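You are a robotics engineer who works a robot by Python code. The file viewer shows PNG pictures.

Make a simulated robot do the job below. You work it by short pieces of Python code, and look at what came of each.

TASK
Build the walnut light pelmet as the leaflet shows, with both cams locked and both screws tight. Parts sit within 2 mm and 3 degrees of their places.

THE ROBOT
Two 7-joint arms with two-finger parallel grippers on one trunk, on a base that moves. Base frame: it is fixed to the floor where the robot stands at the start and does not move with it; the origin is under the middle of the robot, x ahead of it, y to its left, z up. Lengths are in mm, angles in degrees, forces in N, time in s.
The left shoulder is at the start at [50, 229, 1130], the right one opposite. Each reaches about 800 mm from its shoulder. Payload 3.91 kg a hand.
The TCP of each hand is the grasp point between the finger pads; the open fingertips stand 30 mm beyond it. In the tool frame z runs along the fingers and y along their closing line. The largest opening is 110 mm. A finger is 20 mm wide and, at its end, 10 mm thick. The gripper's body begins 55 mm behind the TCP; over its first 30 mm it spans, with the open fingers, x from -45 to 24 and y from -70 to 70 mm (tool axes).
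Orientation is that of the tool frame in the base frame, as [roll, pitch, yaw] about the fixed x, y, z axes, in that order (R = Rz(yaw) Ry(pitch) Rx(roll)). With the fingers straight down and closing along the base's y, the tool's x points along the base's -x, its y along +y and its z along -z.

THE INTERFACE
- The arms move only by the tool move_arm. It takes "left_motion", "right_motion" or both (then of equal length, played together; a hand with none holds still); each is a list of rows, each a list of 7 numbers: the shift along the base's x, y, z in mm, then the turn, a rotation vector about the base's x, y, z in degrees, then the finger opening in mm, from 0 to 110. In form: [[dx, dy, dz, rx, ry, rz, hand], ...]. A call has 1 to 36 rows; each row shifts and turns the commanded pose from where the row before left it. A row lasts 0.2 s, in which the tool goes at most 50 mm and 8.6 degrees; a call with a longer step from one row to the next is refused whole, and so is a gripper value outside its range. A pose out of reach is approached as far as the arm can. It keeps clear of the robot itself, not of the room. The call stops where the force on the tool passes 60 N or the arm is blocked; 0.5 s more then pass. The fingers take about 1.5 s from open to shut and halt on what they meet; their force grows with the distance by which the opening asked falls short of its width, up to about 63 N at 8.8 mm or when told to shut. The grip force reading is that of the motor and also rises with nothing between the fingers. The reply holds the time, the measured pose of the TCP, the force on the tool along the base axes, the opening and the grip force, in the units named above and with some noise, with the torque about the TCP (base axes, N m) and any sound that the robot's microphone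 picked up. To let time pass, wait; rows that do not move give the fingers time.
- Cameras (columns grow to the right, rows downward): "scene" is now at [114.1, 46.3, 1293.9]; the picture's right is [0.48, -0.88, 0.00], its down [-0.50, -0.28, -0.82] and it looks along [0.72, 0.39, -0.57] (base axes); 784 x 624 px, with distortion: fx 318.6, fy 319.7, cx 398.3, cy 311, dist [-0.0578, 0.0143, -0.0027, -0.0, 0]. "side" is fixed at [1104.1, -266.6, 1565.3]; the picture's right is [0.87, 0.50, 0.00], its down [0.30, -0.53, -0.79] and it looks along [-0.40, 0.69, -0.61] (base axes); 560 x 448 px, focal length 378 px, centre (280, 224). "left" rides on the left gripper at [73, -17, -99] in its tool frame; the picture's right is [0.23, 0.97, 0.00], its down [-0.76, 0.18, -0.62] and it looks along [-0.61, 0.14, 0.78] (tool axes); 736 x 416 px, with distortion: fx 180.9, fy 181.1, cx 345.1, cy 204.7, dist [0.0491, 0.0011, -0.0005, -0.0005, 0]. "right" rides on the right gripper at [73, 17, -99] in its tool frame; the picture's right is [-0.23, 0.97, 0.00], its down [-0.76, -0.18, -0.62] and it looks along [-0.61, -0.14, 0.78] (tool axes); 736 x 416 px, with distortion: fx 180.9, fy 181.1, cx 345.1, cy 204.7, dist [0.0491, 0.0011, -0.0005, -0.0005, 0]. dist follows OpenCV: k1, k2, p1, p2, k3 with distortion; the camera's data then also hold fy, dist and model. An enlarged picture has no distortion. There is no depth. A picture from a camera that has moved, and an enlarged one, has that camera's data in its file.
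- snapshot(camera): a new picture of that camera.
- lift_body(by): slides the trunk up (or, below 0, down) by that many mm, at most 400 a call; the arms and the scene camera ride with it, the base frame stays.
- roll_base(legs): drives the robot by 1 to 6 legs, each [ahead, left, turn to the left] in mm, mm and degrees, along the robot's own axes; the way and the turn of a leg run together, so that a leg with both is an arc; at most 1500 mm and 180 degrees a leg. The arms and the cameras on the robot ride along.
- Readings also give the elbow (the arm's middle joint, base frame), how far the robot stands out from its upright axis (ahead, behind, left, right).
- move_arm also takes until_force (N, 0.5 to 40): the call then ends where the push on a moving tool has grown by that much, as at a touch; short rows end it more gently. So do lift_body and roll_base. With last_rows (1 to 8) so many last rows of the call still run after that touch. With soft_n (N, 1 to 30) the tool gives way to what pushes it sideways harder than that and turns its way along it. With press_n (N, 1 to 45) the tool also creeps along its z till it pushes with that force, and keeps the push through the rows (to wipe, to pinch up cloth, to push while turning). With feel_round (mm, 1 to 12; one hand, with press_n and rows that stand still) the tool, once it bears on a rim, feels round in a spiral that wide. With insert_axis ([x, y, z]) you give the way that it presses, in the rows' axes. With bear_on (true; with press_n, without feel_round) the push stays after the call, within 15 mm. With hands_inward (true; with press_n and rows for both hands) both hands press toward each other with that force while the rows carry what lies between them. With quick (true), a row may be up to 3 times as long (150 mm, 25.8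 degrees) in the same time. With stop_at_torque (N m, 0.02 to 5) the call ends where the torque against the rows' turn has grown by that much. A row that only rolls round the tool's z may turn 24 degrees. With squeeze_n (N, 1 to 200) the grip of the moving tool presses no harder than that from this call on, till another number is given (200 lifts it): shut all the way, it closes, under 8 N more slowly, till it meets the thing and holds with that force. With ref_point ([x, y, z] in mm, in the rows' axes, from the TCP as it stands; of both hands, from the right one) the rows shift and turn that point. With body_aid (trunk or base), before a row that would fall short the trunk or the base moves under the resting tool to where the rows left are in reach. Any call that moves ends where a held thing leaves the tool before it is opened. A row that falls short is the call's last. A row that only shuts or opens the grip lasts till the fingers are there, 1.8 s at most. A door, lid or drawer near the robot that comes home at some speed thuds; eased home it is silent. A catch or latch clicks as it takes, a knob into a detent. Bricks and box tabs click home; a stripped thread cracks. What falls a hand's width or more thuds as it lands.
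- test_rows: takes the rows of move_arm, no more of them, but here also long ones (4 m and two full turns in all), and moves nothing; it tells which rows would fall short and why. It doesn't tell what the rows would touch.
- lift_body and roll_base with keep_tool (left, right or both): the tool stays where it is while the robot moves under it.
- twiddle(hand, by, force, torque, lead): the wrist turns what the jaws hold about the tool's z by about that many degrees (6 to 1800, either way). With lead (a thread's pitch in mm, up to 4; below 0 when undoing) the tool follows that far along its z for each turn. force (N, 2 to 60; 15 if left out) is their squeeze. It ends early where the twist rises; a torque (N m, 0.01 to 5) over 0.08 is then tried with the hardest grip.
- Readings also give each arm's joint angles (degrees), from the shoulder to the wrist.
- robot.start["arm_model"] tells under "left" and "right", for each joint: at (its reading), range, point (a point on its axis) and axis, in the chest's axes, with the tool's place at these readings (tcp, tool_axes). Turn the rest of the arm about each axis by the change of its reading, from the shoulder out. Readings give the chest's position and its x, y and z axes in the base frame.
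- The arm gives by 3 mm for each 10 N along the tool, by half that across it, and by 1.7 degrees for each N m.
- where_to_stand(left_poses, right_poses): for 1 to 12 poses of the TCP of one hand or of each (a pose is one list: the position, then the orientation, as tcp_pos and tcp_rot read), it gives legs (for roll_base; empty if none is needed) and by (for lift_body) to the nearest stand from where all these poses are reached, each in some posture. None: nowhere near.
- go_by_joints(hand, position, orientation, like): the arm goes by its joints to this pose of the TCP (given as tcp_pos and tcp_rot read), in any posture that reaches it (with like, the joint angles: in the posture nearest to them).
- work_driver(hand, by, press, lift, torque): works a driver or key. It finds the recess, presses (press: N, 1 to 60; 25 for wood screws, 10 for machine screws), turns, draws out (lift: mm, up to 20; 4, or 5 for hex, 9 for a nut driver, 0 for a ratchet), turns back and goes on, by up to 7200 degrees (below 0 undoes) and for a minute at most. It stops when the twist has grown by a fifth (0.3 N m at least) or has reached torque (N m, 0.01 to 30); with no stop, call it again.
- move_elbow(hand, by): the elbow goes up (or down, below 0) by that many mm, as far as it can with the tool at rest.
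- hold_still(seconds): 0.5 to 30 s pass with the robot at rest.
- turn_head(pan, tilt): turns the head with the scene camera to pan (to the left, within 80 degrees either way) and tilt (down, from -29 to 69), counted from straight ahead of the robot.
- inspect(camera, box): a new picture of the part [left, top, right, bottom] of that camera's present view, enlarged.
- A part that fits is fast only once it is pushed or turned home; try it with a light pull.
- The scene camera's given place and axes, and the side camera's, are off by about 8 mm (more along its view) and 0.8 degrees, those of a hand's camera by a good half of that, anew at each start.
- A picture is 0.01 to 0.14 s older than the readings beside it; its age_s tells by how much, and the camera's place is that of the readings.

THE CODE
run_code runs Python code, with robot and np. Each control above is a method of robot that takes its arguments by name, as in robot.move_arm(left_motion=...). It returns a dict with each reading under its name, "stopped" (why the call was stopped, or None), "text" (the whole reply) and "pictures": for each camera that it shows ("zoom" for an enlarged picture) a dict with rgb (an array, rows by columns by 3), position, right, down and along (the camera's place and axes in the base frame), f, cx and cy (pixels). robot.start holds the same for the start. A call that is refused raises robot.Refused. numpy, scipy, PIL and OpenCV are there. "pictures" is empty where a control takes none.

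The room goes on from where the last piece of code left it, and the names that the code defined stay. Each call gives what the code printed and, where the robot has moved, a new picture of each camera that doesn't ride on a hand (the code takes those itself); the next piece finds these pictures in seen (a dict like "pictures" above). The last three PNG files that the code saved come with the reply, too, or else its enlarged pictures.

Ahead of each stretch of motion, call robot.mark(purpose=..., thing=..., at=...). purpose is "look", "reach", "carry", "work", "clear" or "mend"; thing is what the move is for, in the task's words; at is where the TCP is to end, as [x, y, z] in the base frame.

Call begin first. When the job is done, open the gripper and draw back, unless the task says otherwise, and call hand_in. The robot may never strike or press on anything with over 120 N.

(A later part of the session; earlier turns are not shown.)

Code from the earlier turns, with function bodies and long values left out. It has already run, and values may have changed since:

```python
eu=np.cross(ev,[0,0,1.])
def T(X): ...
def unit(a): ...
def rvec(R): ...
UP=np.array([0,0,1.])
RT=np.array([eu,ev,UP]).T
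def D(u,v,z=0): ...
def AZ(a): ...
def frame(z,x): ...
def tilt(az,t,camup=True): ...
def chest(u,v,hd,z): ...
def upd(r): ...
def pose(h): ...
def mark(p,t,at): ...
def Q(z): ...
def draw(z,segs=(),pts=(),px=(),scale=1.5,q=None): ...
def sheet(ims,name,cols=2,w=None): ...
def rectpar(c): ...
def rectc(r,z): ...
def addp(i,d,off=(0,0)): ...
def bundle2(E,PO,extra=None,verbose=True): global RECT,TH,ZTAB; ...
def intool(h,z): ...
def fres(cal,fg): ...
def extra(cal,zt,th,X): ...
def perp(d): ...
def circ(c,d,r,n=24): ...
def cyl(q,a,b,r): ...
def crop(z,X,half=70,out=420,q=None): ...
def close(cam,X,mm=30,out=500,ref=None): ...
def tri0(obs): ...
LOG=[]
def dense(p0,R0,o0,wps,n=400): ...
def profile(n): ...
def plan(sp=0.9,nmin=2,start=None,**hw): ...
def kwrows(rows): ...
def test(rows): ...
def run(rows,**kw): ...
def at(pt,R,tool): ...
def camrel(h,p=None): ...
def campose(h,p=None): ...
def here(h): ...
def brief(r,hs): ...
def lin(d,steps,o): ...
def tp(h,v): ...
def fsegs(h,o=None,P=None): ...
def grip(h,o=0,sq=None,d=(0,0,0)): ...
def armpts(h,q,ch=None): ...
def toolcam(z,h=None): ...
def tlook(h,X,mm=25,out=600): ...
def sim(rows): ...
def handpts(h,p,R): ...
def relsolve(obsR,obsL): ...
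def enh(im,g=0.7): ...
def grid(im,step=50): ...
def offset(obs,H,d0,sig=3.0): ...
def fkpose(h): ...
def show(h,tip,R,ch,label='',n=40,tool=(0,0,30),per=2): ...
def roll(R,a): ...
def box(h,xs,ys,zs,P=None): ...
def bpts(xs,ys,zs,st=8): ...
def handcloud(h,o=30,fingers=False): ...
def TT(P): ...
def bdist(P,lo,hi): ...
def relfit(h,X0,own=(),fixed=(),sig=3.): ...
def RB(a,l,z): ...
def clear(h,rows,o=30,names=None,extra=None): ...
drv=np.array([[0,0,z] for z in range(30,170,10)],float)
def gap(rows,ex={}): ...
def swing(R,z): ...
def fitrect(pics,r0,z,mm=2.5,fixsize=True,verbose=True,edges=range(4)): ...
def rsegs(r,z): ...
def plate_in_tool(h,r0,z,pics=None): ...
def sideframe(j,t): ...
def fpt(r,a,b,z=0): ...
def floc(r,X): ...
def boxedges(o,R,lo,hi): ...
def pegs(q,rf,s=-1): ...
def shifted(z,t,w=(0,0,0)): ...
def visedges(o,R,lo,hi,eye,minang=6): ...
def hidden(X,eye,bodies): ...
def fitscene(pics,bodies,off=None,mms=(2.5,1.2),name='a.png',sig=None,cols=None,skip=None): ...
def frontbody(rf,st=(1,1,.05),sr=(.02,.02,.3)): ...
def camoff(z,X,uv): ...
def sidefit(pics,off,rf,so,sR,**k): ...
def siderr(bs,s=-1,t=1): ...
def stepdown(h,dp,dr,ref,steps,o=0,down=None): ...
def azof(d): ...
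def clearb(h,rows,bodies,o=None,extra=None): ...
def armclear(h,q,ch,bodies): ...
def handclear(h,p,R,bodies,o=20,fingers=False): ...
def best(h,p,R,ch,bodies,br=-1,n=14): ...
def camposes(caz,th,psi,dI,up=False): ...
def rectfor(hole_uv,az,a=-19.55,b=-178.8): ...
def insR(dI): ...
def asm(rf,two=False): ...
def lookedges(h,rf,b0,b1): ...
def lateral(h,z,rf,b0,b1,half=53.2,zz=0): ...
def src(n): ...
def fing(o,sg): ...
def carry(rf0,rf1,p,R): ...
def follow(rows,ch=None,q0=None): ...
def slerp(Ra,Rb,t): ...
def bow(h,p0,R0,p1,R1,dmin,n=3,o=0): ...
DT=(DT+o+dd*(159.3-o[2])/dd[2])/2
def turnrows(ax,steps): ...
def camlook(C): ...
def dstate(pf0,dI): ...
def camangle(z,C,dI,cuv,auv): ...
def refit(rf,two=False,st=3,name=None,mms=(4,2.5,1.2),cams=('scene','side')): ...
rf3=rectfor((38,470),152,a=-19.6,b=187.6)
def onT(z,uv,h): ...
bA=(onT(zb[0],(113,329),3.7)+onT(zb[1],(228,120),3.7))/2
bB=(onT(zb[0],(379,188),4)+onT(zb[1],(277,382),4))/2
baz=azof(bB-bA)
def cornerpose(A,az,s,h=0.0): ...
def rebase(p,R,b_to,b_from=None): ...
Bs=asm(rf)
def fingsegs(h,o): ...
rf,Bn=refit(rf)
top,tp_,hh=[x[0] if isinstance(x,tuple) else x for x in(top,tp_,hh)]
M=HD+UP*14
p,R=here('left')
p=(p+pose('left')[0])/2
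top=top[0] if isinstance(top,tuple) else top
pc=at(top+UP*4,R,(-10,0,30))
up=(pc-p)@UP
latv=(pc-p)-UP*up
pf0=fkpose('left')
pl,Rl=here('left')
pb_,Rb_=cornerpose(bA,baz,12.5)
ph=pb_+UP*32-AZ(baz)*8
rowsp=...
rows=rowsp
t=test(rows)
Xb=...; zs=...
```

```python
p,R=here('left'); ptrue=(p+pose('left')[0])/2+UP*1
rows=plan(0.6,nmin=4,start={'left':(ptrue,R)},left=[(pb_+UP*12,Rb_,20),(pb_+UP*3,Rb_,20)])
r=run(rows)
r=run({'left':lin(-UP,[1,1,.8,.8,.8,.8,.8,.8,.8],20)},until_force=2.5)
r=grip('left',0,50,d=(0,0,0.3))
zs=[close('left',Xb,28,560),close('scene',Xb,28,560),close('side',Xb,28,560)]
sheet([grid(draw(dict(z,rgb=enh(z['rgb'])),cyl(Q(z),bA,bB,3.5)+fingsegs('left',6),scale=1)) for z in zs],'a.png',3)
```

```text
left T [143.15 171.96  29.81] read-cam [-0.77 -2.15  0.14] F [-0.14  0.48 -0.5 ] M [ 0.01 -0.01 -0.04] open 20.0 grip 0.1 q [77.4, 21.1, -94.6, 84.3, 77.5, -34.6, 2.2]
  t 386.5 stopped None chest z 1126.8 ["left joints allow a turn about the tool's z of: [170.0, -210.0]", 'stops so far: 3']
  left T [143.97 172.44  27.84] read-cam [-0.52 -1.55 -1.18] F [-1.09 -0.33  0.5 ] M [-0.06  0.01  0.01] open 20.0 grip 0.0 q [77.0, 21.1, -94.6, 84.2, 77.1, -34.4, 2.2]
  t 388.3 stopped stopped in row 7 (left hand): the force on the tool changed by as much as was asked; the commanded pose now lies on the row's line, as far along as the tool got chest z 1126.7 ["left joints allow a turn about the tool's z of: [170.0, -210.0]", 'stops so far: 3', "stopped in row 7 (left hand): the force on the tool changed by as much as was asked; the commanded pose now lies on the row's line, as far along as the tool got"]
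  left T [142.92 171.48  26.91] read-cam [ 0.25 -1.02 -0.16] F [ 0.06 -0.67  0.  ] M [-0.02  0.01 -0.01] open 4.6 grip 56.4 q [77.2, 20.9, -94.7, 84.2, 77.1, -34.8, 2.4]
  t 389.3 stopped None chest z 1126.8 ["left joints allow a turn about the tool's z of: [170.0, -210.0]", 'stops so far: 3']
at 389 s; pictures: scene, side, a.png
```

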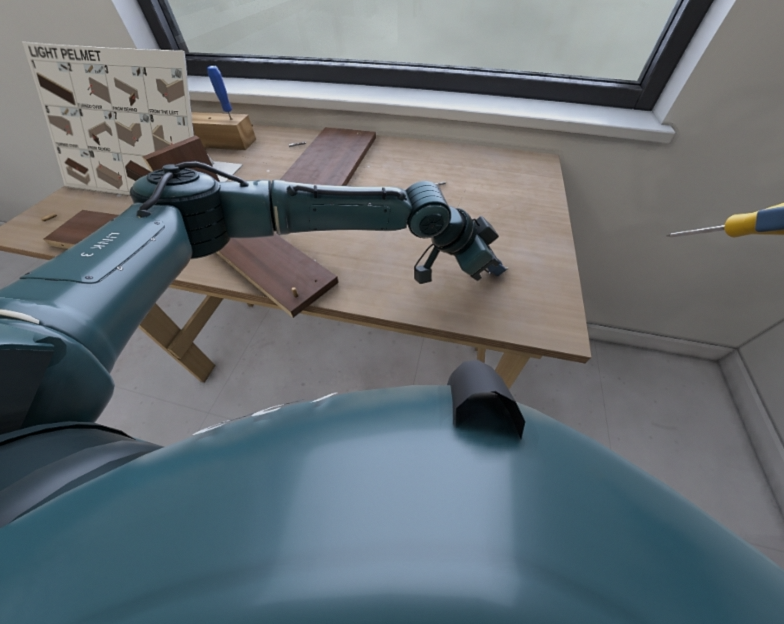

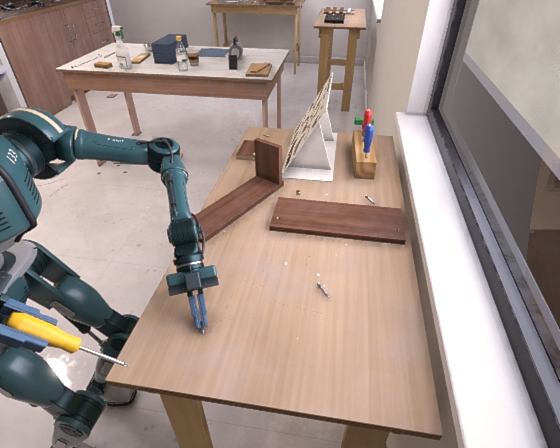

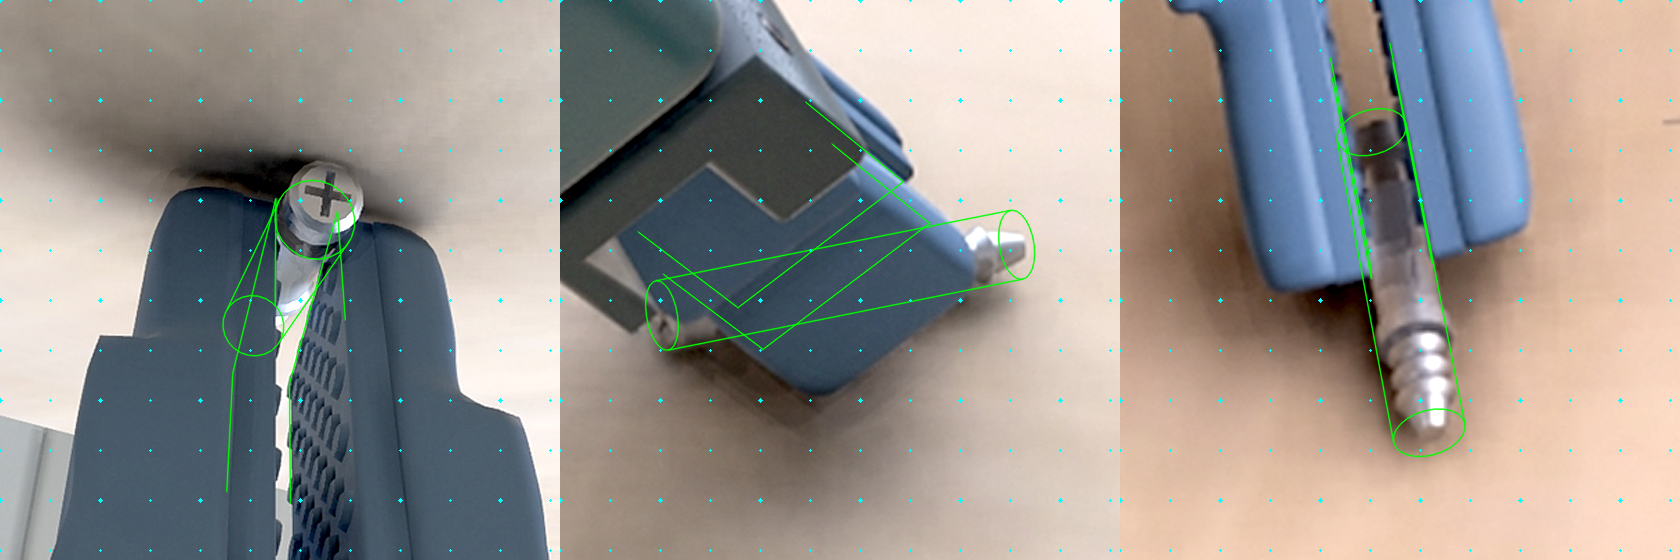

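```python
pl,Rl=here('left'); pl=pl+UP*1.2; bloc=Rl.T@(bB-pl); bloc[1]=0; hloc=Rl.T@(bA-pl); hloc[1]=0; print(bloc,hloc)
rf,Bn=refit(rf); HD=fpt(rf,24.4,178.8); HB=fpt(rf,-19.55,178.8)
Ri=tilt(-90,45,True); ph=at(HB+UP*22,Ri,bloc)
wp=[(pl+UP*40,Rl,0)]+[(pl+(ph-pl)*t+UP*(35*(1-t)+20*np.sin(np.pi*t)),roll(tilt(baz+(-90-baz)*t,45,False),-180*t),0) for t in(.25,.5,.75)]+[(ph+UP*8,Ri,0),(ph,Ri,0)]
rows=plan(1.0,left=wp); follow(rows); Bs.update(asm(rf)); clearb('left',rows,Bs,6,np.array([bloc])); t=test(rows)
if 'every row' in t:
    mark('carry','cam bolt',at(HB-UP*3,Ri,bloc))
    r=run(rows)
    tipw=tp('left',bloc); topw=tp('left',hloc); M=HB+UP*28
    zs=[close('scene',M,38,750),close('side',M,38,750)]
    sheet([grid(draw(dict(z,rgb=enh(z['rgb'])),cyl(Q(z),tipw,topw,3.5)+circ(HB,UP,3),scale=1)) for z in zs],'a.png',2)
```

```text
[-12.27   0.    46.29] [15.03  0.   19.49]
edges 30 rms mm 0.6662933981304987
  front moved [ 0.7   1.37 -0.08  0.17  0.23  0.33] +- [0.35 0.64 0.11 0.1  0.14 0.06]
  side moved [-0.11  0.09  0.24  0.13  0.04  0.  ] +- [0.38 0.69 0.21 0.12 0.1  0.15]
  cams [[1.8, 1.7, -0.2], [-0.1, -0.1, 0.3]]
rf [107.11 641.32] 152.5364291436695
   left [ 78.  21. -94.  85.  78. -36.   3.] 0.0 el [-61. 550. 223.]
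   left [ 80.  31. -90.  93.  86. -41.  20.] 0.0 el [-79. 600. 238.]
   left [ 79.  42. -87.  99.  97. -45.  40.] 0.0 el [-113.  651.  240.]
   left [ 78.  53. -85. 102. 108. -49.  58.] 0.0 el [-152.  691.  246.]
   left [ 78.  62. -86. 102. 119. -55.  77.] 0.0 el [-190.  720.  255.]
   left [ 80.  69. -88.  99. 127. -63.  96.] 0.0 el [-224.  739.  264.]
   left [ 79.  71. -89.  97. 130. -65. 102.] 0.0 el [-233.  743.  264.]
t7 t34 t41 t42 t44 t46 t48 t50 t52 t55 t57 t57 t57 t56 t54 t53 t51 f45 f38 f31 f30 f30 f29 f22
test(24 rows): every row is in reach
  left T [ 42.61 497.15  81.86] read-cam [-1.9   0.81  1.6 ] F [-0.68 -0.38  0.4 ] M [ 0.01 -0.03  0.  ] open 4.6 grip 57.0 q [79.4, 71.3, -88.0, 97.1, 129.4, -66.5, 103.5]
  t 394.6 stopped None chest z 1119.8 ["left joints allow a turn about the tool's z of: [280.0, -70.0]", 'stops so far: 3']
at 395 s; pictures: scene, side, a.png
```

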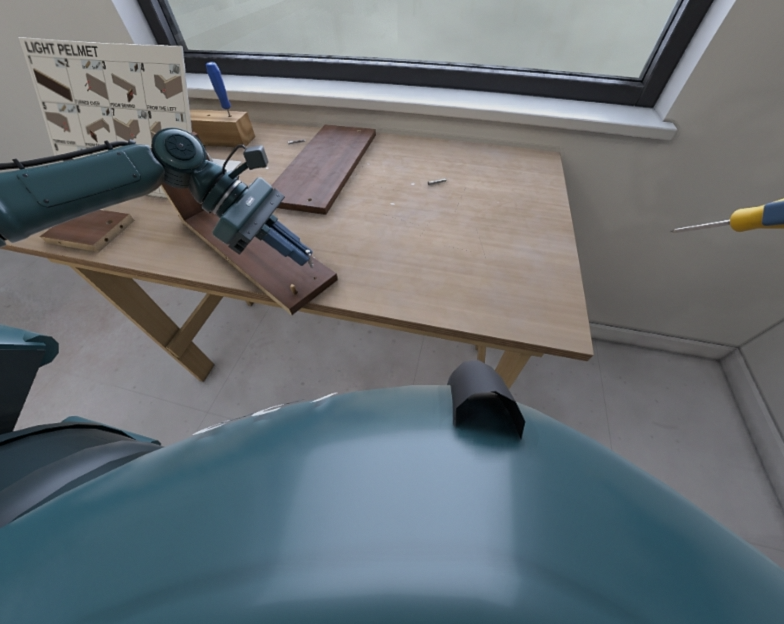

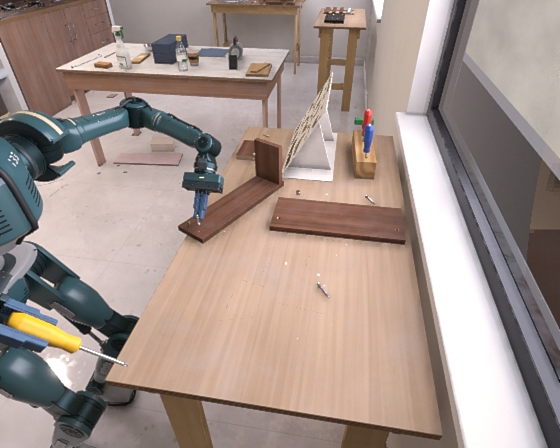

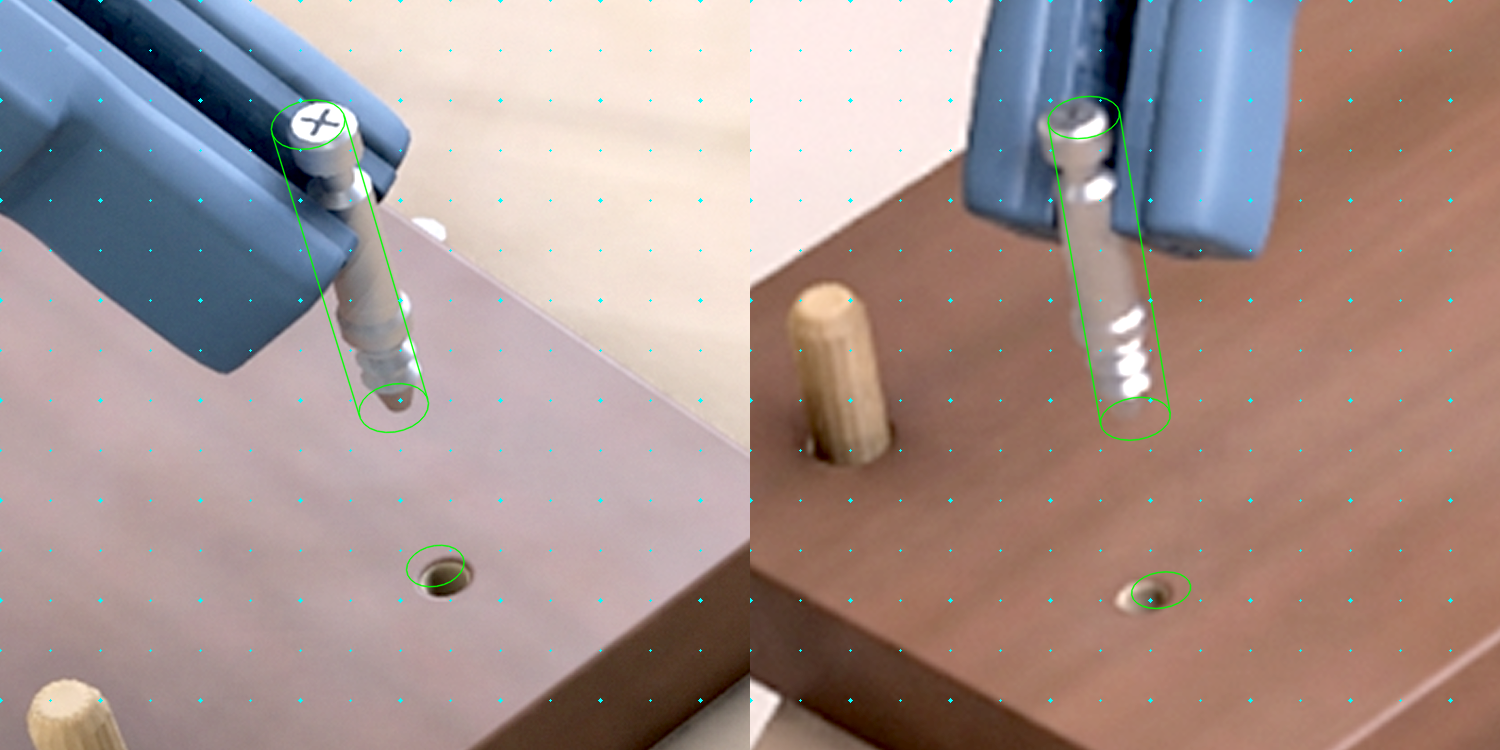

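```python
def tri1(obs):
    x=tri0(obs); return x[0] if isinstance(x,tuple) else x
top=tri1([(zs[0],319,121),(zs[1],326,114)]); tp_=tri1([(zs[0],399,404),(zs[1],378,407)]); hh=tri1([(zs[0],445,577),(zs[1],396,597)])
print(T(top),T(tp_),T(hh)); ax=unit(tp_-top); print(RT.T@ax,np.linalg.norm(tp_-top))
d=offset([(zs[0],(445,577),(399,404)),(zs[1],(396,597),(378,407))],HB,hh-tp_)
dr=rvec(swing(frame(ax,eu),-UP)@frame(ax,eu).T)*0.7; print(dr)
hgt=-d@UP-2.0
r=run(stepdown('left',d,dr,tp_,np.array([.2,.3,.3,.15,.05])*hgt))
M=hh+UP*17
zs=[close('scene',M,24,700),close('side',M,24,700)]
sheet([grid(draw(dict(z,rgb=enh(z['rgb'])),[(hh,hh+UP*40.3)]+circ(hh,UP,2.8)+circ(hh+UP*40.3,UP,3.3),scale=1)) for z in zs],'a.png',2)
```

```text
[ 42.37 471.37  79.87] [ 42.13 472.24  42.08] [ 40.82 472.17  17.56]
[-0.01  0.02 -1.  ] 37.80044360797185
offset [ -1.32  -0.05 -24.54] prior [ -1.31  -0.07 -24.52] res [-0.94 -1.15 -0.62  1.46 -0.01  0.01 -0.01]
[-0.77 -0.57 -0.  ]
  left T [ 41.18 500.47  58.86] read-cam [-1.13 -1.72 -0.21] F [-0.04 -0.09 -0.4 ] M [ 0.02  0.   -0.01] open 4.6 grip 56.3 q [76.2, 71.0, -88.5, 96.0, 130.0, -64.0, 100.1]
  t 395.9 stopped None chest z 1119.8 ["left joints allow a turn about the tool's z of: [280.0, -80.0]", 'stops so far: 3']
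at 396 s; pictures: scene, side, a.png
```

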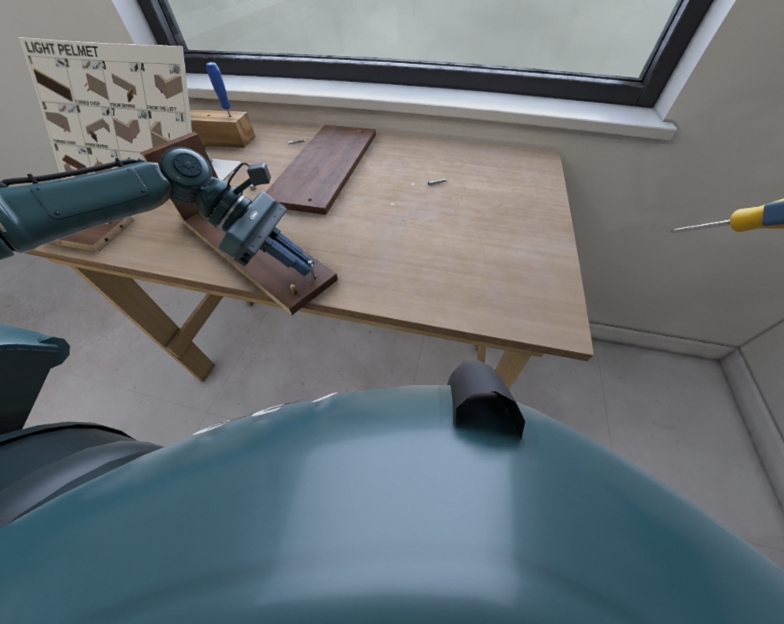

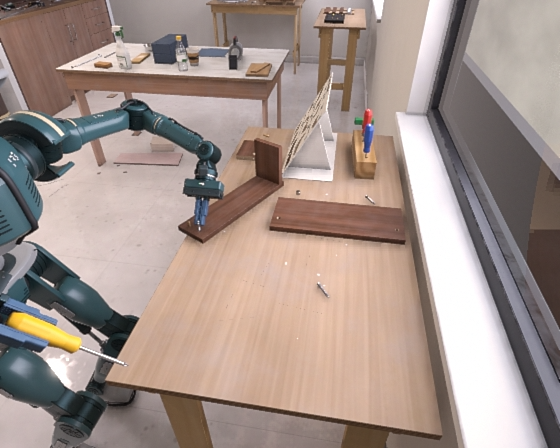

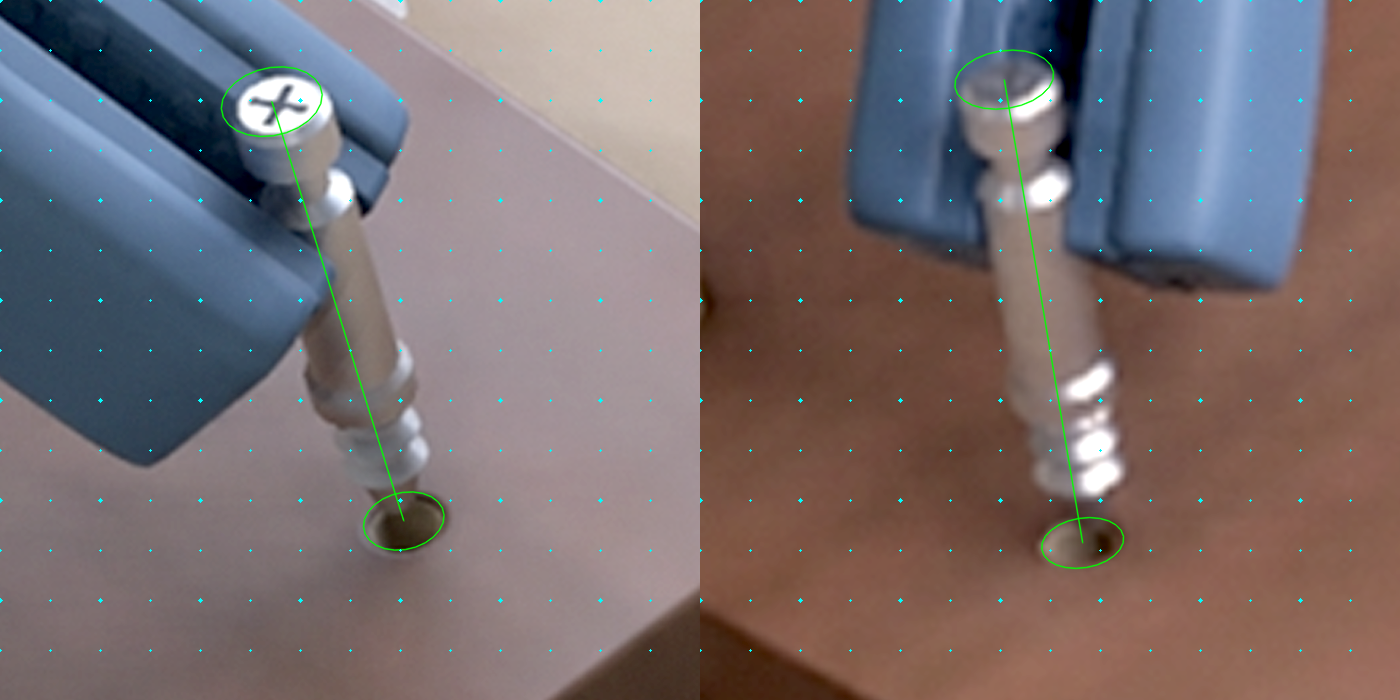

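```python
mark('work','cam bolt',here('left')[0]-UP*5)
pf0=fkpose('left')
rows=lin(-UP,[1.2]*4+[1]*9,0); rows[0,:3]+=D(-0.2,0.1,0)
r=run({'left':rows},until_force=12)
print('down',RT.T@(fkpose('left')[0]-pf0[0]))
p,R=here('left'); p=(p+pose('left')[0])/2; ref=hh+UP*15-p
r=run({'left':np.array([[0,0,0,0,0,-s,0] for s in(0,0,3,6,7,7,6,3)],float)},press_n=12,insert_axis=[0,0,-1],ref_point=ref.tolist())
zs=[close('scene',M,24,700),close('side',M,24,700)]
sheet([grid(draw(dict(z,rgb=enh(z['rgb'])),[(hh,hh+UP*35)]+circ(hh,UP,2.8)+circ(hh+UP*35,UP,3.3),scale=1)) for z in zs],'a.png',2)
```

```text
left T [ 40.67 499.15  54.69] read-cam [-0.9  -2.22 -0.13] F [-0.37  0.14  3.  ] M [-0.06  0.    0.02] open 4.6 grip 56.4 q [75.2, 70.9, -88.2, 95.8, 130.2, -63.5, 99.2]
  t 398.6 stopped stopped in row 11 (left hand): the force on the tool changed by as much as was asked; the commanded pose now lies on the row's line, as far along as the tool got chest z 1119.6 ["left joints allow a turn about the tool's z of: [280.0, -80.0]", 'stops so far: 3', "stopped in row 11 (left hand): the force on the tool changed by as much as was asked; the commanded pose now lies on the row's line, as far along as the tool got"]
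down [-0.48 -0.6  -4.52]
  left T [ 52.74 496.32  54.35] read-cam [ 0.35 -2.4  -0.59] F [-0.92  1.22 10.1 ] M [-0.18  0.17  0.02] open 4.6 grip 57.0 q [76.5, 54.3, -86.5, 74.5, 129.7, -91.5, 74.8]
  t 400.6 stopped None chest z 1119.8 ["left joints allow a turn about the tool's z of: [250.0, -100.0]", 'stops so far: 3']
at 401 s; pictures: scene, side, a.png
```

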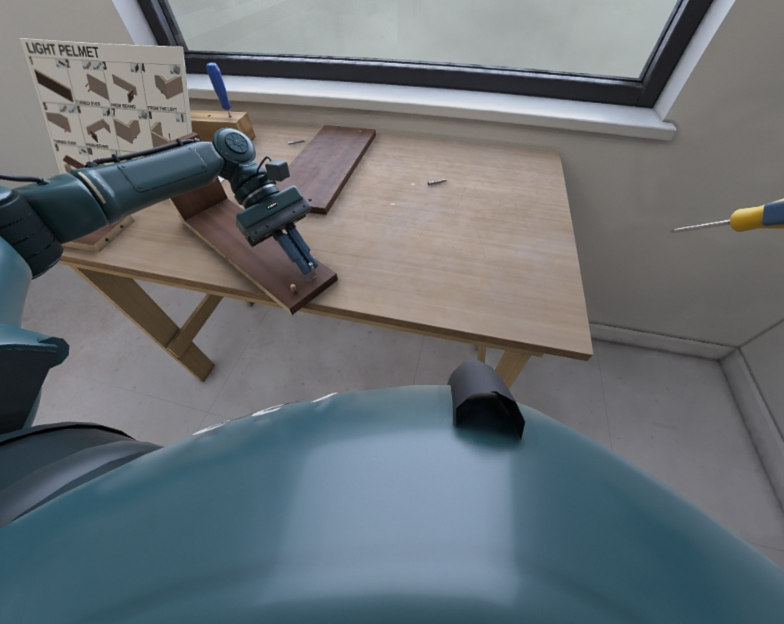

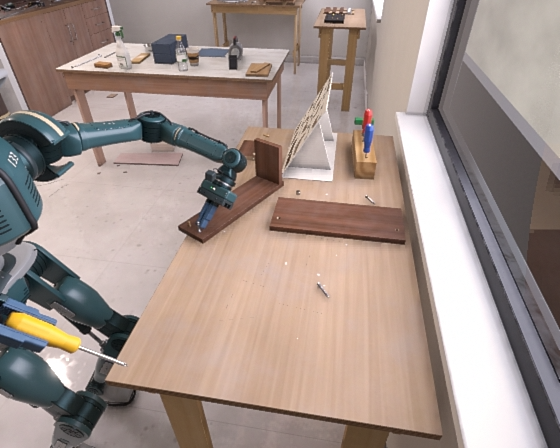

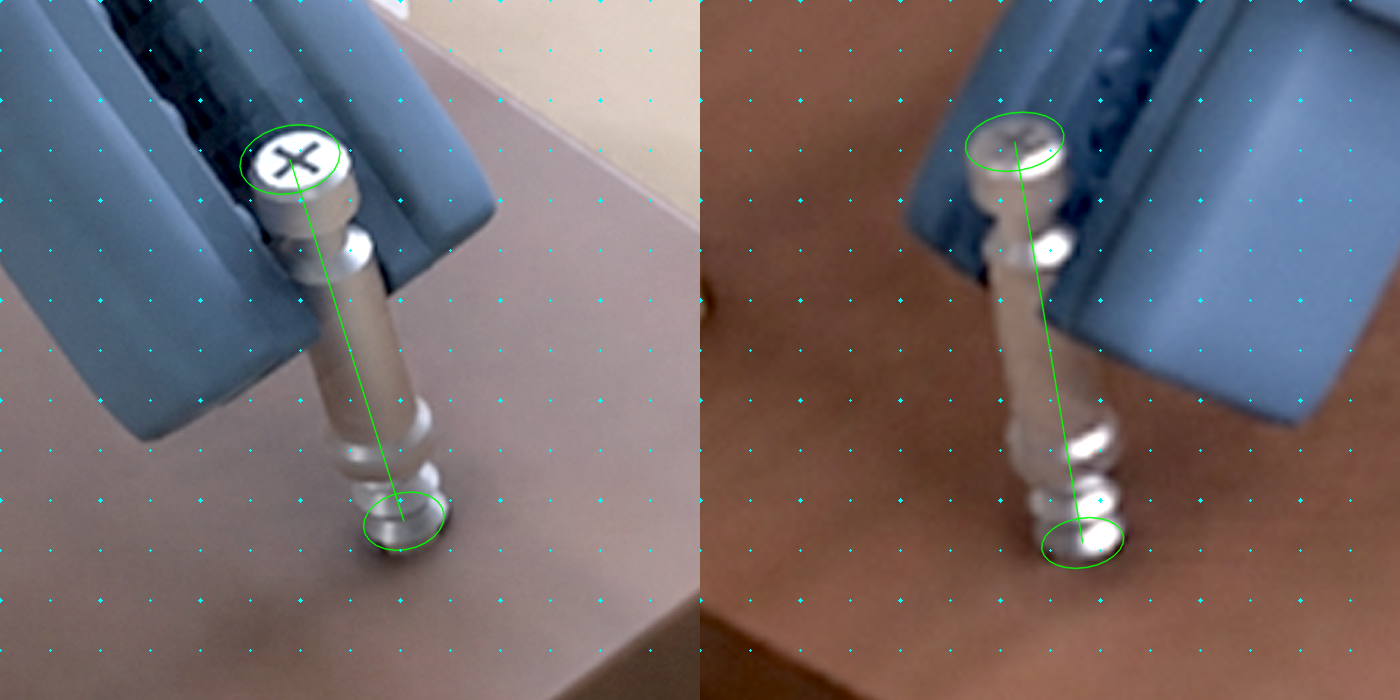

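```python
r=run({'left':lin(UP,[2,2,1.2,0,0],0)})
zs=[close('scene',M,24,700),close('side',M,24,700)]
sheet([grid(draw(dict(z,rgb=enh(z['rgb'])),[(hh,hh+UP*35)]+circ(hh,UP,2.8)+circ(hh+UP*35,UP,3.3),scale=1)) for z in zs],'a.png',2)
for l in LOG:
    if 60<l['t']<240 and (l['left_opening']<0.5): print(l['t'],T(l['left_tcp_pos']),l['left_tcp_rot'],l['left_joint angles'],'|',T(l['right_tcp_pos']),l['right_tcp_rot'],l['right_joint angles'],l['chest position'][2])
```

```text
left T [ 53.41 493.67  54.51] read-cam [-0.46 -0.12 -0.76] F [-1.03 -1.    0.8 ] M [-0.05  0.06  0.05] open 4.6 grip 56.4 q [76.7, 54.5, -86.5, 75.1, 129.2, -91.3, 75.3]
  t 401.6 stopped None chest z 1119.7 ['left_mean force: [-0.15, -0.45, 1.4]', 'right_mean force: [-0.4, -0.12, -1.1]', "left joints allow a turn about the tool's z of: [250.0, -100.0]", 'stops so far: 3']
61.4 [119.02 613.8   45.25] [180.0, -45.5, -79.0] [94.9, 67.7, -119.2, 123.7, 123.6, -41.8, 109.2] | [ 72.21 426.14  67.25] [180.0, -0.2, -169.0] [85.2, 22.8, -93.0, 128.9, -96.2, 88.8, -63.3] 1131.2
65.2 [118.99 613.71  45.25] [-179.9, -45.5, -79.1] [94.9, 67.6, -119.3, 123.7, 123.6, -41.7, 109.3] | [ 73.45 426.31  63.25] [180.0, 0.4, -38.7] [69.7, 22.1, -80.4, 128.9, -103.6, 102.5, 163.8] 1131.4
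66.7 [119.08 613.67  45.25] [179.9, -45.5, -79.0] [94.9, 67.7, -119.2, 123.7, 123.6, -41.8, 109.3] | [ 73.53 425.95  65.35] [-180.0, 0.3, -38.9] [69.8, 22.1, -80.3, 129.1, -103.5, 102.7, 164.2] 1131.4
67.9 [119.08 613.67  45.25] [180.0, -45.5, -79.0] [94.8, 67.7, -119.2, 123.7, 123.6, -41.8, 109.3] | [ 73.57 425.51  65.15] [-180.0, 0.2, -38.9] [69.8, 22.1, -80.4, 129.1, -103.6, 102.8, 164.2] 1131.4
150.0 [128.46 556.2   53.35] [179.6, 40.0, 110.6] [61.2, 62.5, -100.3, 114.2, 96.3, -33.2, -54.9] | [ 74.01 427.48 229.45] [179.8, -0.1, -168.9] [92.0, 11.1, -91.2, 118.7, -88.7, 88.2, -62.8] 1258.1
151.6 [128.14 555.37  46.95] [179.6, 40.0, 110.6] [60.4, 61.9, -100.3, 113.3, 96.1, -32.8, -55.3] | [ 73.79 427.46 229.45] [179.8, -0.1, -168.9] [92.0, 11.0, -91.2, 118.7, -88.7, 88.2, -62.7] 1258.1
153.0 [128.18 555.46  46.85] [179.3, 40.3, 110.4] [60.0, 62.0, -99.9, 113.0, 97.0, -32.6, -56.6] | [ 72.75 427.   229.65] [179.8, 0.0, -168.9] [91.9, 11.0, -91.2, 118.7, -88.7, 88.2, -62.7] 1258.3
154.7 [128.27 555.42  46.85] [179.3, 40.3, 110.4] [60.0, 62.0, -99.9, 113.0, 97.0, -32.6, -56.6] | [ 72.85 425.04 219.35] [179.8, 0.0, -168.9] [91.0, 11.5, -92.5, 119.0, -90.3, 87.4, -62.9] 1258.3
at 402 s; pictures: scene, side, a.png
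```

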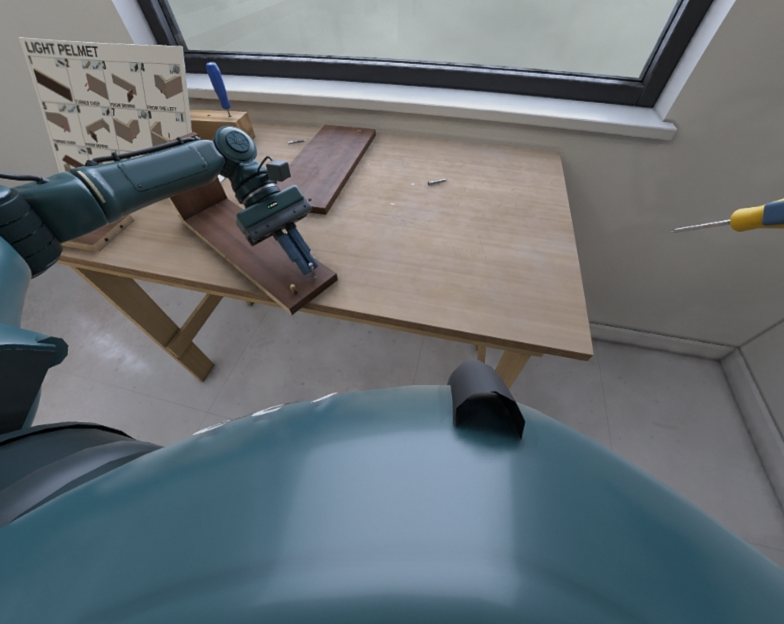

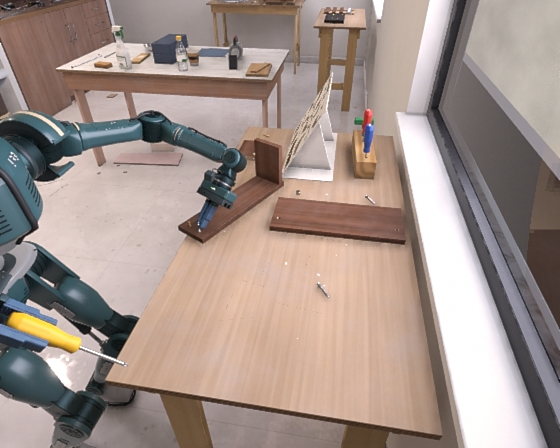

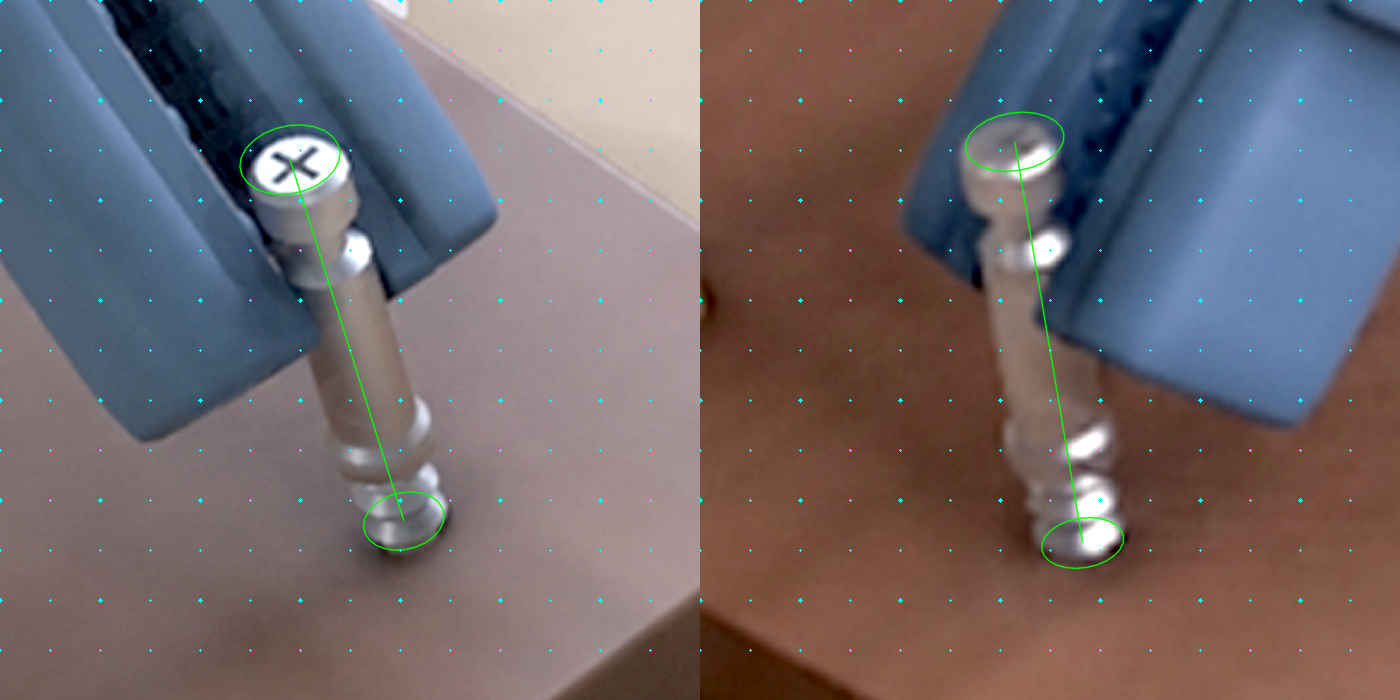

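```python
r=run({'left':lin(UP,[0.8,0.8,0,0,0],0)})
zs=[close('scene',M,24,700),close('side',M,24,700)]
sheet([grid(draw(dict(z,rgb=enh(z['rgb'])),[(hh,hh+UP*35)]+circ(hh,UP,2.8)+circ(hh+UP*35,UP,3.3),scale=1)) for z in zs],'a.png',2)
```

```text
left T [ 53.   494.56  55.68] read-cam [ 1.46 -0.96  0.08] F [-0.42  1.13 -3.3 ] M [ 0.04 -0.03  0.  ] open 4.6 grip 56.9 q [76.9, 54.4, -86.4, 75.2, 129.1, -91.4, 75.6]
  t 402.7 stopped None chest z 1119.7 ['left_mean force: [0.14, -0.15, -2.43]', 'right_mean force: [0.2, 0.0, -0.67]', "left joints allow a turn about the tool's z of: [250.0, -100.0]", 'stops so far: 3']
at 403 s; pictures: scene, side, a.png
```

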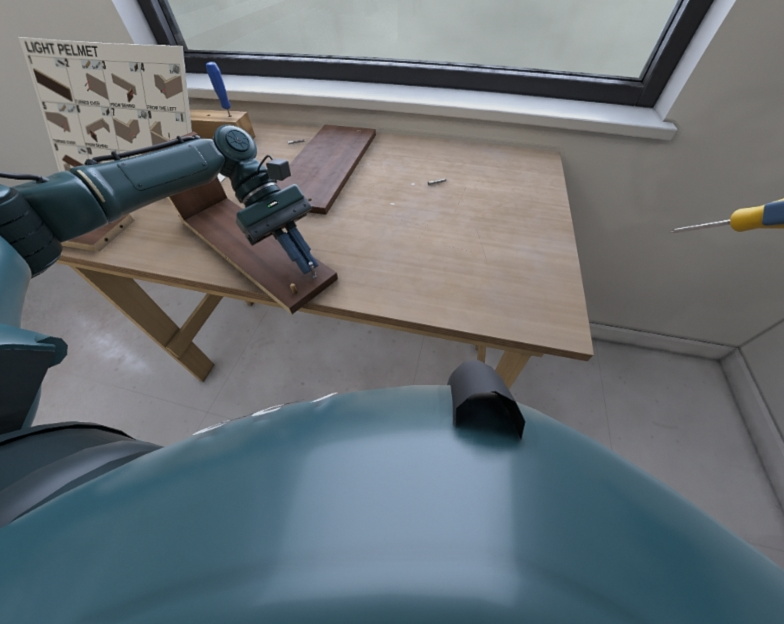

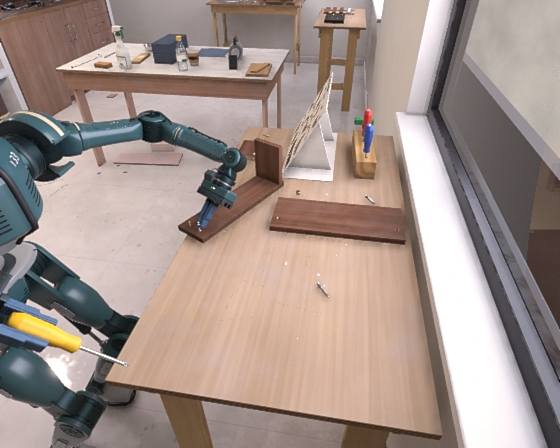

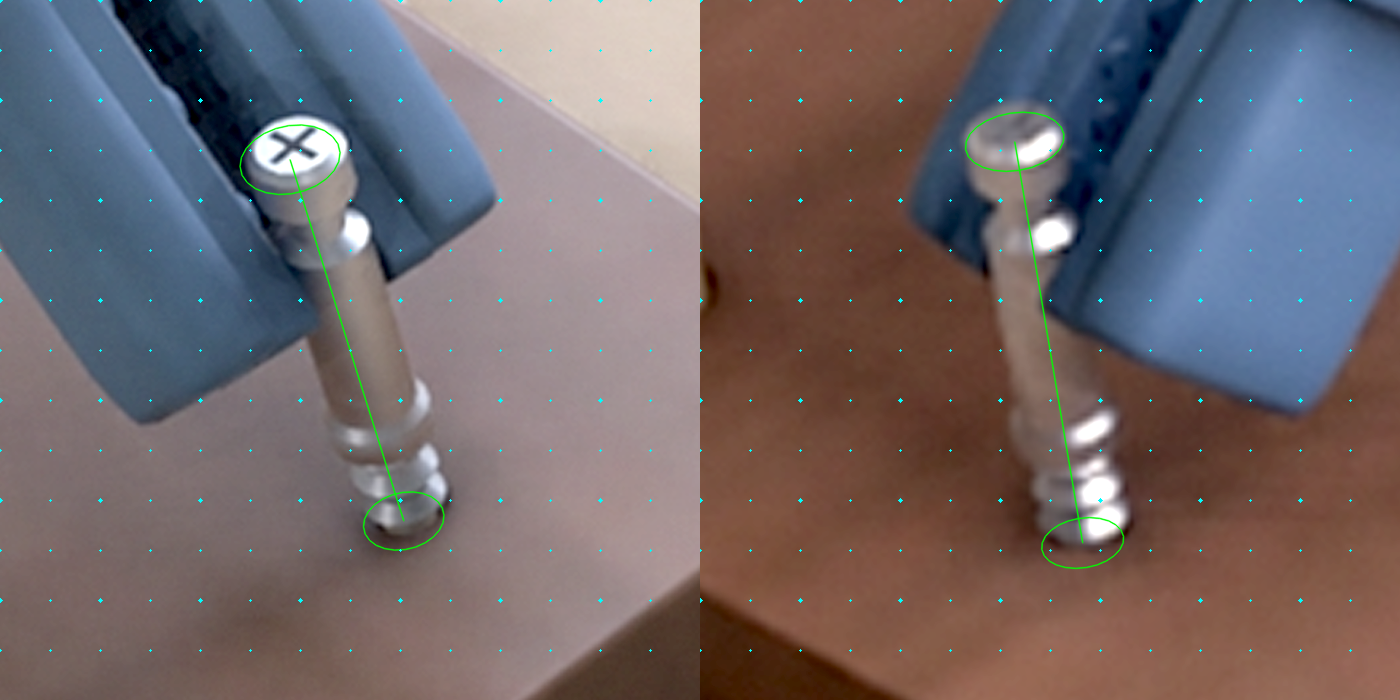

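```python
p,R=here('left')
mark('clear','cam bolt',p-R[:,2]*35)
r=run({'left':np.array([[0,0,-1.3,0,0,0,0],[0,0,0,0,0,0,16.]])},squeeze_n=200)
r=run({'left':lin(-R[:,2],[5,10,12,8],16)})
rf,Bn=refit(rf3,st=4); 
mark('reach','cam bolt, with the cross driver',hh+UP*200)
r=upd(robot.lift_body(by=138)); brief(r,['left','right'])
zs=[close('scene',M,24,700),close('side',M,24,700)]
sheet([grid(draw(dict(z,rgb=enh(z['rgb'])),[(hh,hh+UP*35)]+circ(hh,UP,2.8)+circ(hh+UP*35,UP,3.3),scale=1)) for z in zs],'a.png',2)
```

```text
left T [ 53.29 494.14  54.87] read-cam [-0.99 -0.87  1.09] F [-0.34  0.78  0.6 ] M [ 0.01 -0.05  0.01] open 16.4 grip 0.0 q [76.7, 54.5, -86.4, 75.3, 129.1, -91.3, 75.5]
  t 403.6 stopped None chest z 1119.8 ["left joints allow a turn about the tool's z of: [250.0, -100.0]", 'stops so far: 3']
  left T [ 67.06 515.64  79.85] read-cam [-0.34 -2.01 -1.4 ] F [-0.69  0.16  0.4 ] M [ 0.01 -0.03 -0.02] open 16.4 grip 0.1 q [79.2, 53.7, -85.1, 69.8, 129.3, -96.8, 74.1]
  t 404.7 stopped None chest z 1119.8 ["left joints allow a turn about the tool's z of: [250.0, -100.0]", 'stops so far: 3']
edges 29 rms mm 0.4621467447333421
  front moved [-1.85 -5.01 -0.04  0.05  0.1   0.41] +- [0.31 0.39 0.1  0.06 0.09 0.03]
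  side moved [-2.05 -4.99  0.06 -0.08 -0.38 -0.04] +- [0.37 0.49 0.18 0.14 0.14 0.19]
  cams [[0.6, 0.5, 0.0], [-0.0, -0.0, 0.1]]
rf [106.92 639.83] 152.41366425465768
  left T [ 67.8  514.09 215.07] read-cam [-2.32  0.77  0.68] F [-0.78 -0.34 -0.1 ] M [ 0.01  0.03 -0.01] open 16.4 grip 0.1 q [78.8, 53.7, -84.9, 69.8, 129.1, -96.7, 74.1]
  right T [  2.46 -74.42 406.12] read-cam [0.35 0.38 0.94] F [ 0.13  0.06 -0.4 ] M [0.   0.   0.03] open 26.5 grip 63.2 q [41.9, 79.0, -8.4, 134.1, -97.9, 82.9, 33.9]
  t 407.0 stopped None chest z 1259.5 ['stops so far: 3']
at 407 s; pictures: scene, side, a.png
```

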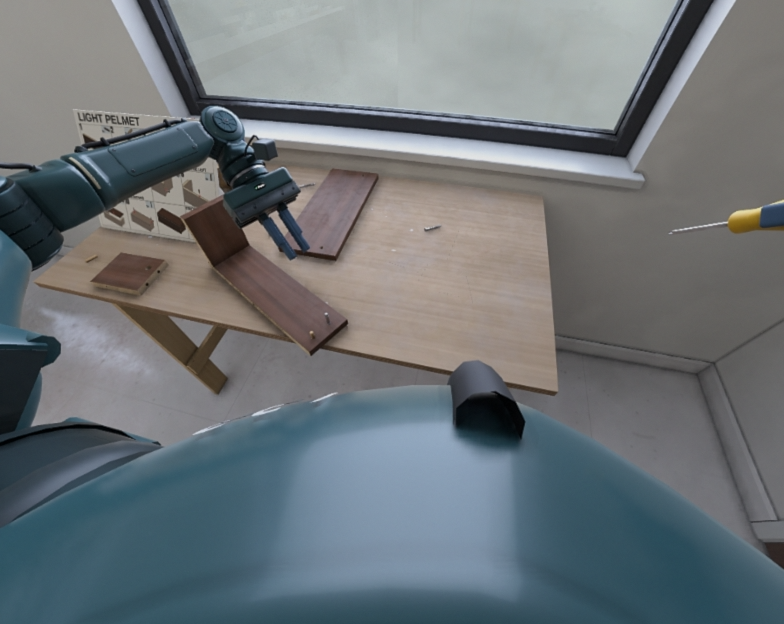

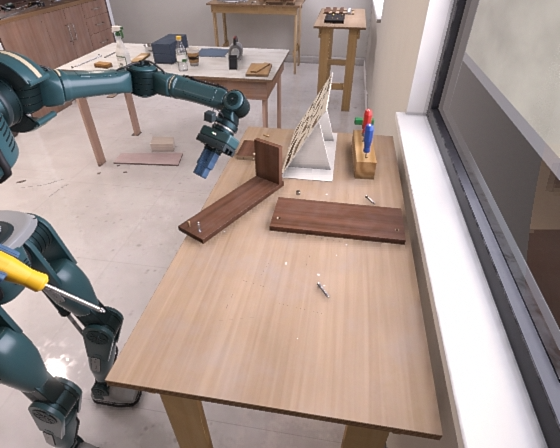

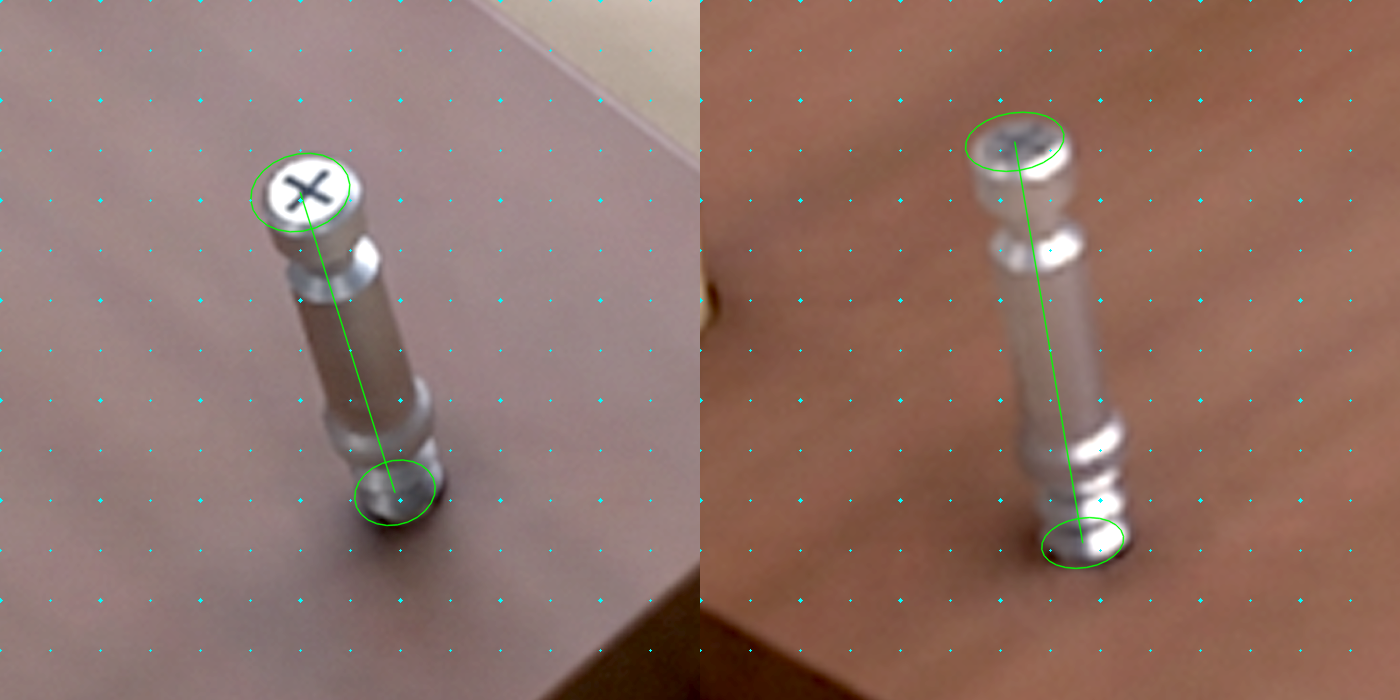

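```python
head=tri1([(zs[0],308,190),(zs[1],322,143)]); print(T(head))
bS=(-295,400,0)
Rv=frame(-UP,AZ(170)); pv=at(head+UP*30,Rv,DT)
Rh_=tilt(-85,45,True); hold=fpt(rf,0,75); phold=at(hold,Rh_,(-10,0,30))
ch=chest(*bS,1259); Bs.update(asm(rf))
print(best('right',pv,Rv,ch,Bs,1),'|',best('left',phold,Rh_,ch,Bs,-1),handclear('left',phold,Rh_,Bs))
pr,Rr_=here('right'); pl,Rl=here('left')
pv0,Rv0=rebase(pv,Rv,bS); ph0,Rh0=rebase(phold+UP*60,Rh_,bS)
for azx in(170,100,60):
    Rv=frame(-UP,AZ(azx)); pv=at(head+UP*30,Rv,DT); pv0,Rv0=rebase(pv,Rv,bS)
    rows=plan(0.9,left=[(ph0,Rh0,0)],right=[(pv0,Rv0,0)]); print(azx,len(rows['left'])); follow({'right':rows['right']}); 
follow({'left':rows['left']}); gap(rows,{'right':drv}); clearb('right',rows,Bs,27,drv); clearb('left',rows,Bs)
```

```text
[ 41.3  471.93  52.51]
m19 arm372 [123, -4, -117, 102, -59, 59, -81] el[20, 209, 577] | None 37.47665940288698
170 25
   right [ 42.  78.  -9. 134. -98.  83.  33.] 0.0 el [-291. -306.  384.]
   right [ 51.  65. -21. 137. -97.  88.  10.] 0.0 el [-231. -280.  346.]
   right [ 60.  48. -37. 135. -98.  96. -13.] 0.0 el [-155. -225.  323.]
   right [  67.   30.  -53.  126. -100.  102.  -35.] 0.0 el [ -91. -143.  320.]
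   right [  73.   11.  -68.  111. -101.  106.  -59.] 0.0 el [-54. -43. 334.]
   right [  75.    1.  -74.  102. -102.  108.  -73.] 0.0 el [-49.  12. 345.]
100 16
   right [ 44.  77. -10. 134. -98.  84.  33.] 0.0 el [-286. -304.  381.]
   right [  57.   61.  -26.  137. -101.   97.   28.] 0.0 el [-207. -269.  348.]
   right [  65.   43.  -42.  135. -103.  106.   24.] 0.0 el [-131. -205.  333.]
   right [  69.   26.  -56.  127. -105.  109.   16.] 0.0 el [ -79. -123.  327.]
   right [  72.    9.  -67.  111. -105.  110.    4.] 0.0 el [-54. -31. 329.]
   right [  73.   -0.  -72.  101. -104.  110.   -4.] 0.0 el [-53.  18. 333.]
   right [  73.   -0.  -72.  101. -104.  110.   -4.] 0.0 el [-53.  18. 333.]
60 13
   right [ 45.  77. -11. 135. -99.  85.  34.] 0.0 el [-283. -303.  379.]
   right [  58.   62.  -25.  137. -102.   99.   37.] 0.0 el [-211. -272.  352.]
   right [  65.   46.  -39.  136. -105.  108.   42.] 0.0 el [-139. -216.  339.]
   right [  69.   31.  -51.  131. -107.  113.   44.] 0.0 el [ -90. -147.  330.]
   right [  70.   16.  -61.  121. -107.  114.   43.] 0.0 el [-63. -73. 324.]
   right [  70.    4.  -68.  107. -107.  113.   38.] 0.0 el [-55.  -4. 322.]
   right [  71.   -1.  -70.  101. -107.  113.   35.] 0.0 el [-56.  22. 322.]
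   right [  71.   -1.  -70.  101. -107.  113.   35.] 0.0 el [-56.  22. 322.]
   left [ 78.  54. -85.  70. 129. -96.  75.] 0.0 el [-156.  694.  381.]
   left [ 76.  58. -85.  79. 130. -87.  81.] 0.0 el [-176.  708.  376.]
   left [ 72.  63. -86.  89. 129. -76.  87.] 0.0 el [-198.  722.  372.]
   left [ 69.  66. -87.  98. 127. -64.  94.] 0.0 el [-217.  731.  369.]
   left [ 66.  69. -90. 106. 123. -52. 102.] 0.0 el [-232.  738.  367.]
   left [ 64.  70. -93. 112. 116. -41. 110.] 0.0 el [-241.  741.  364.]
   left [ 63.  71. -94. 114. 113. -37. 114.] 0.0 el [-243.  741.  363.]
   left [ 63.  71. -94. 114. 113. -37. 114.] 0.0 el [-243.  741.  363.]
gap [524, 494, 445, 398, 352, 308, 265, 224, 185, 144, 106, 83, 75]
t290 t274 t250 t227 t205 t183 t163 t143 t126 t113 t106 t103 t102
f167 f160 f150 f139 f129 f118 f108 f101 f95 f91 t85 t81 t80
at 407 s; pictures: none, as the robot has not moved
```

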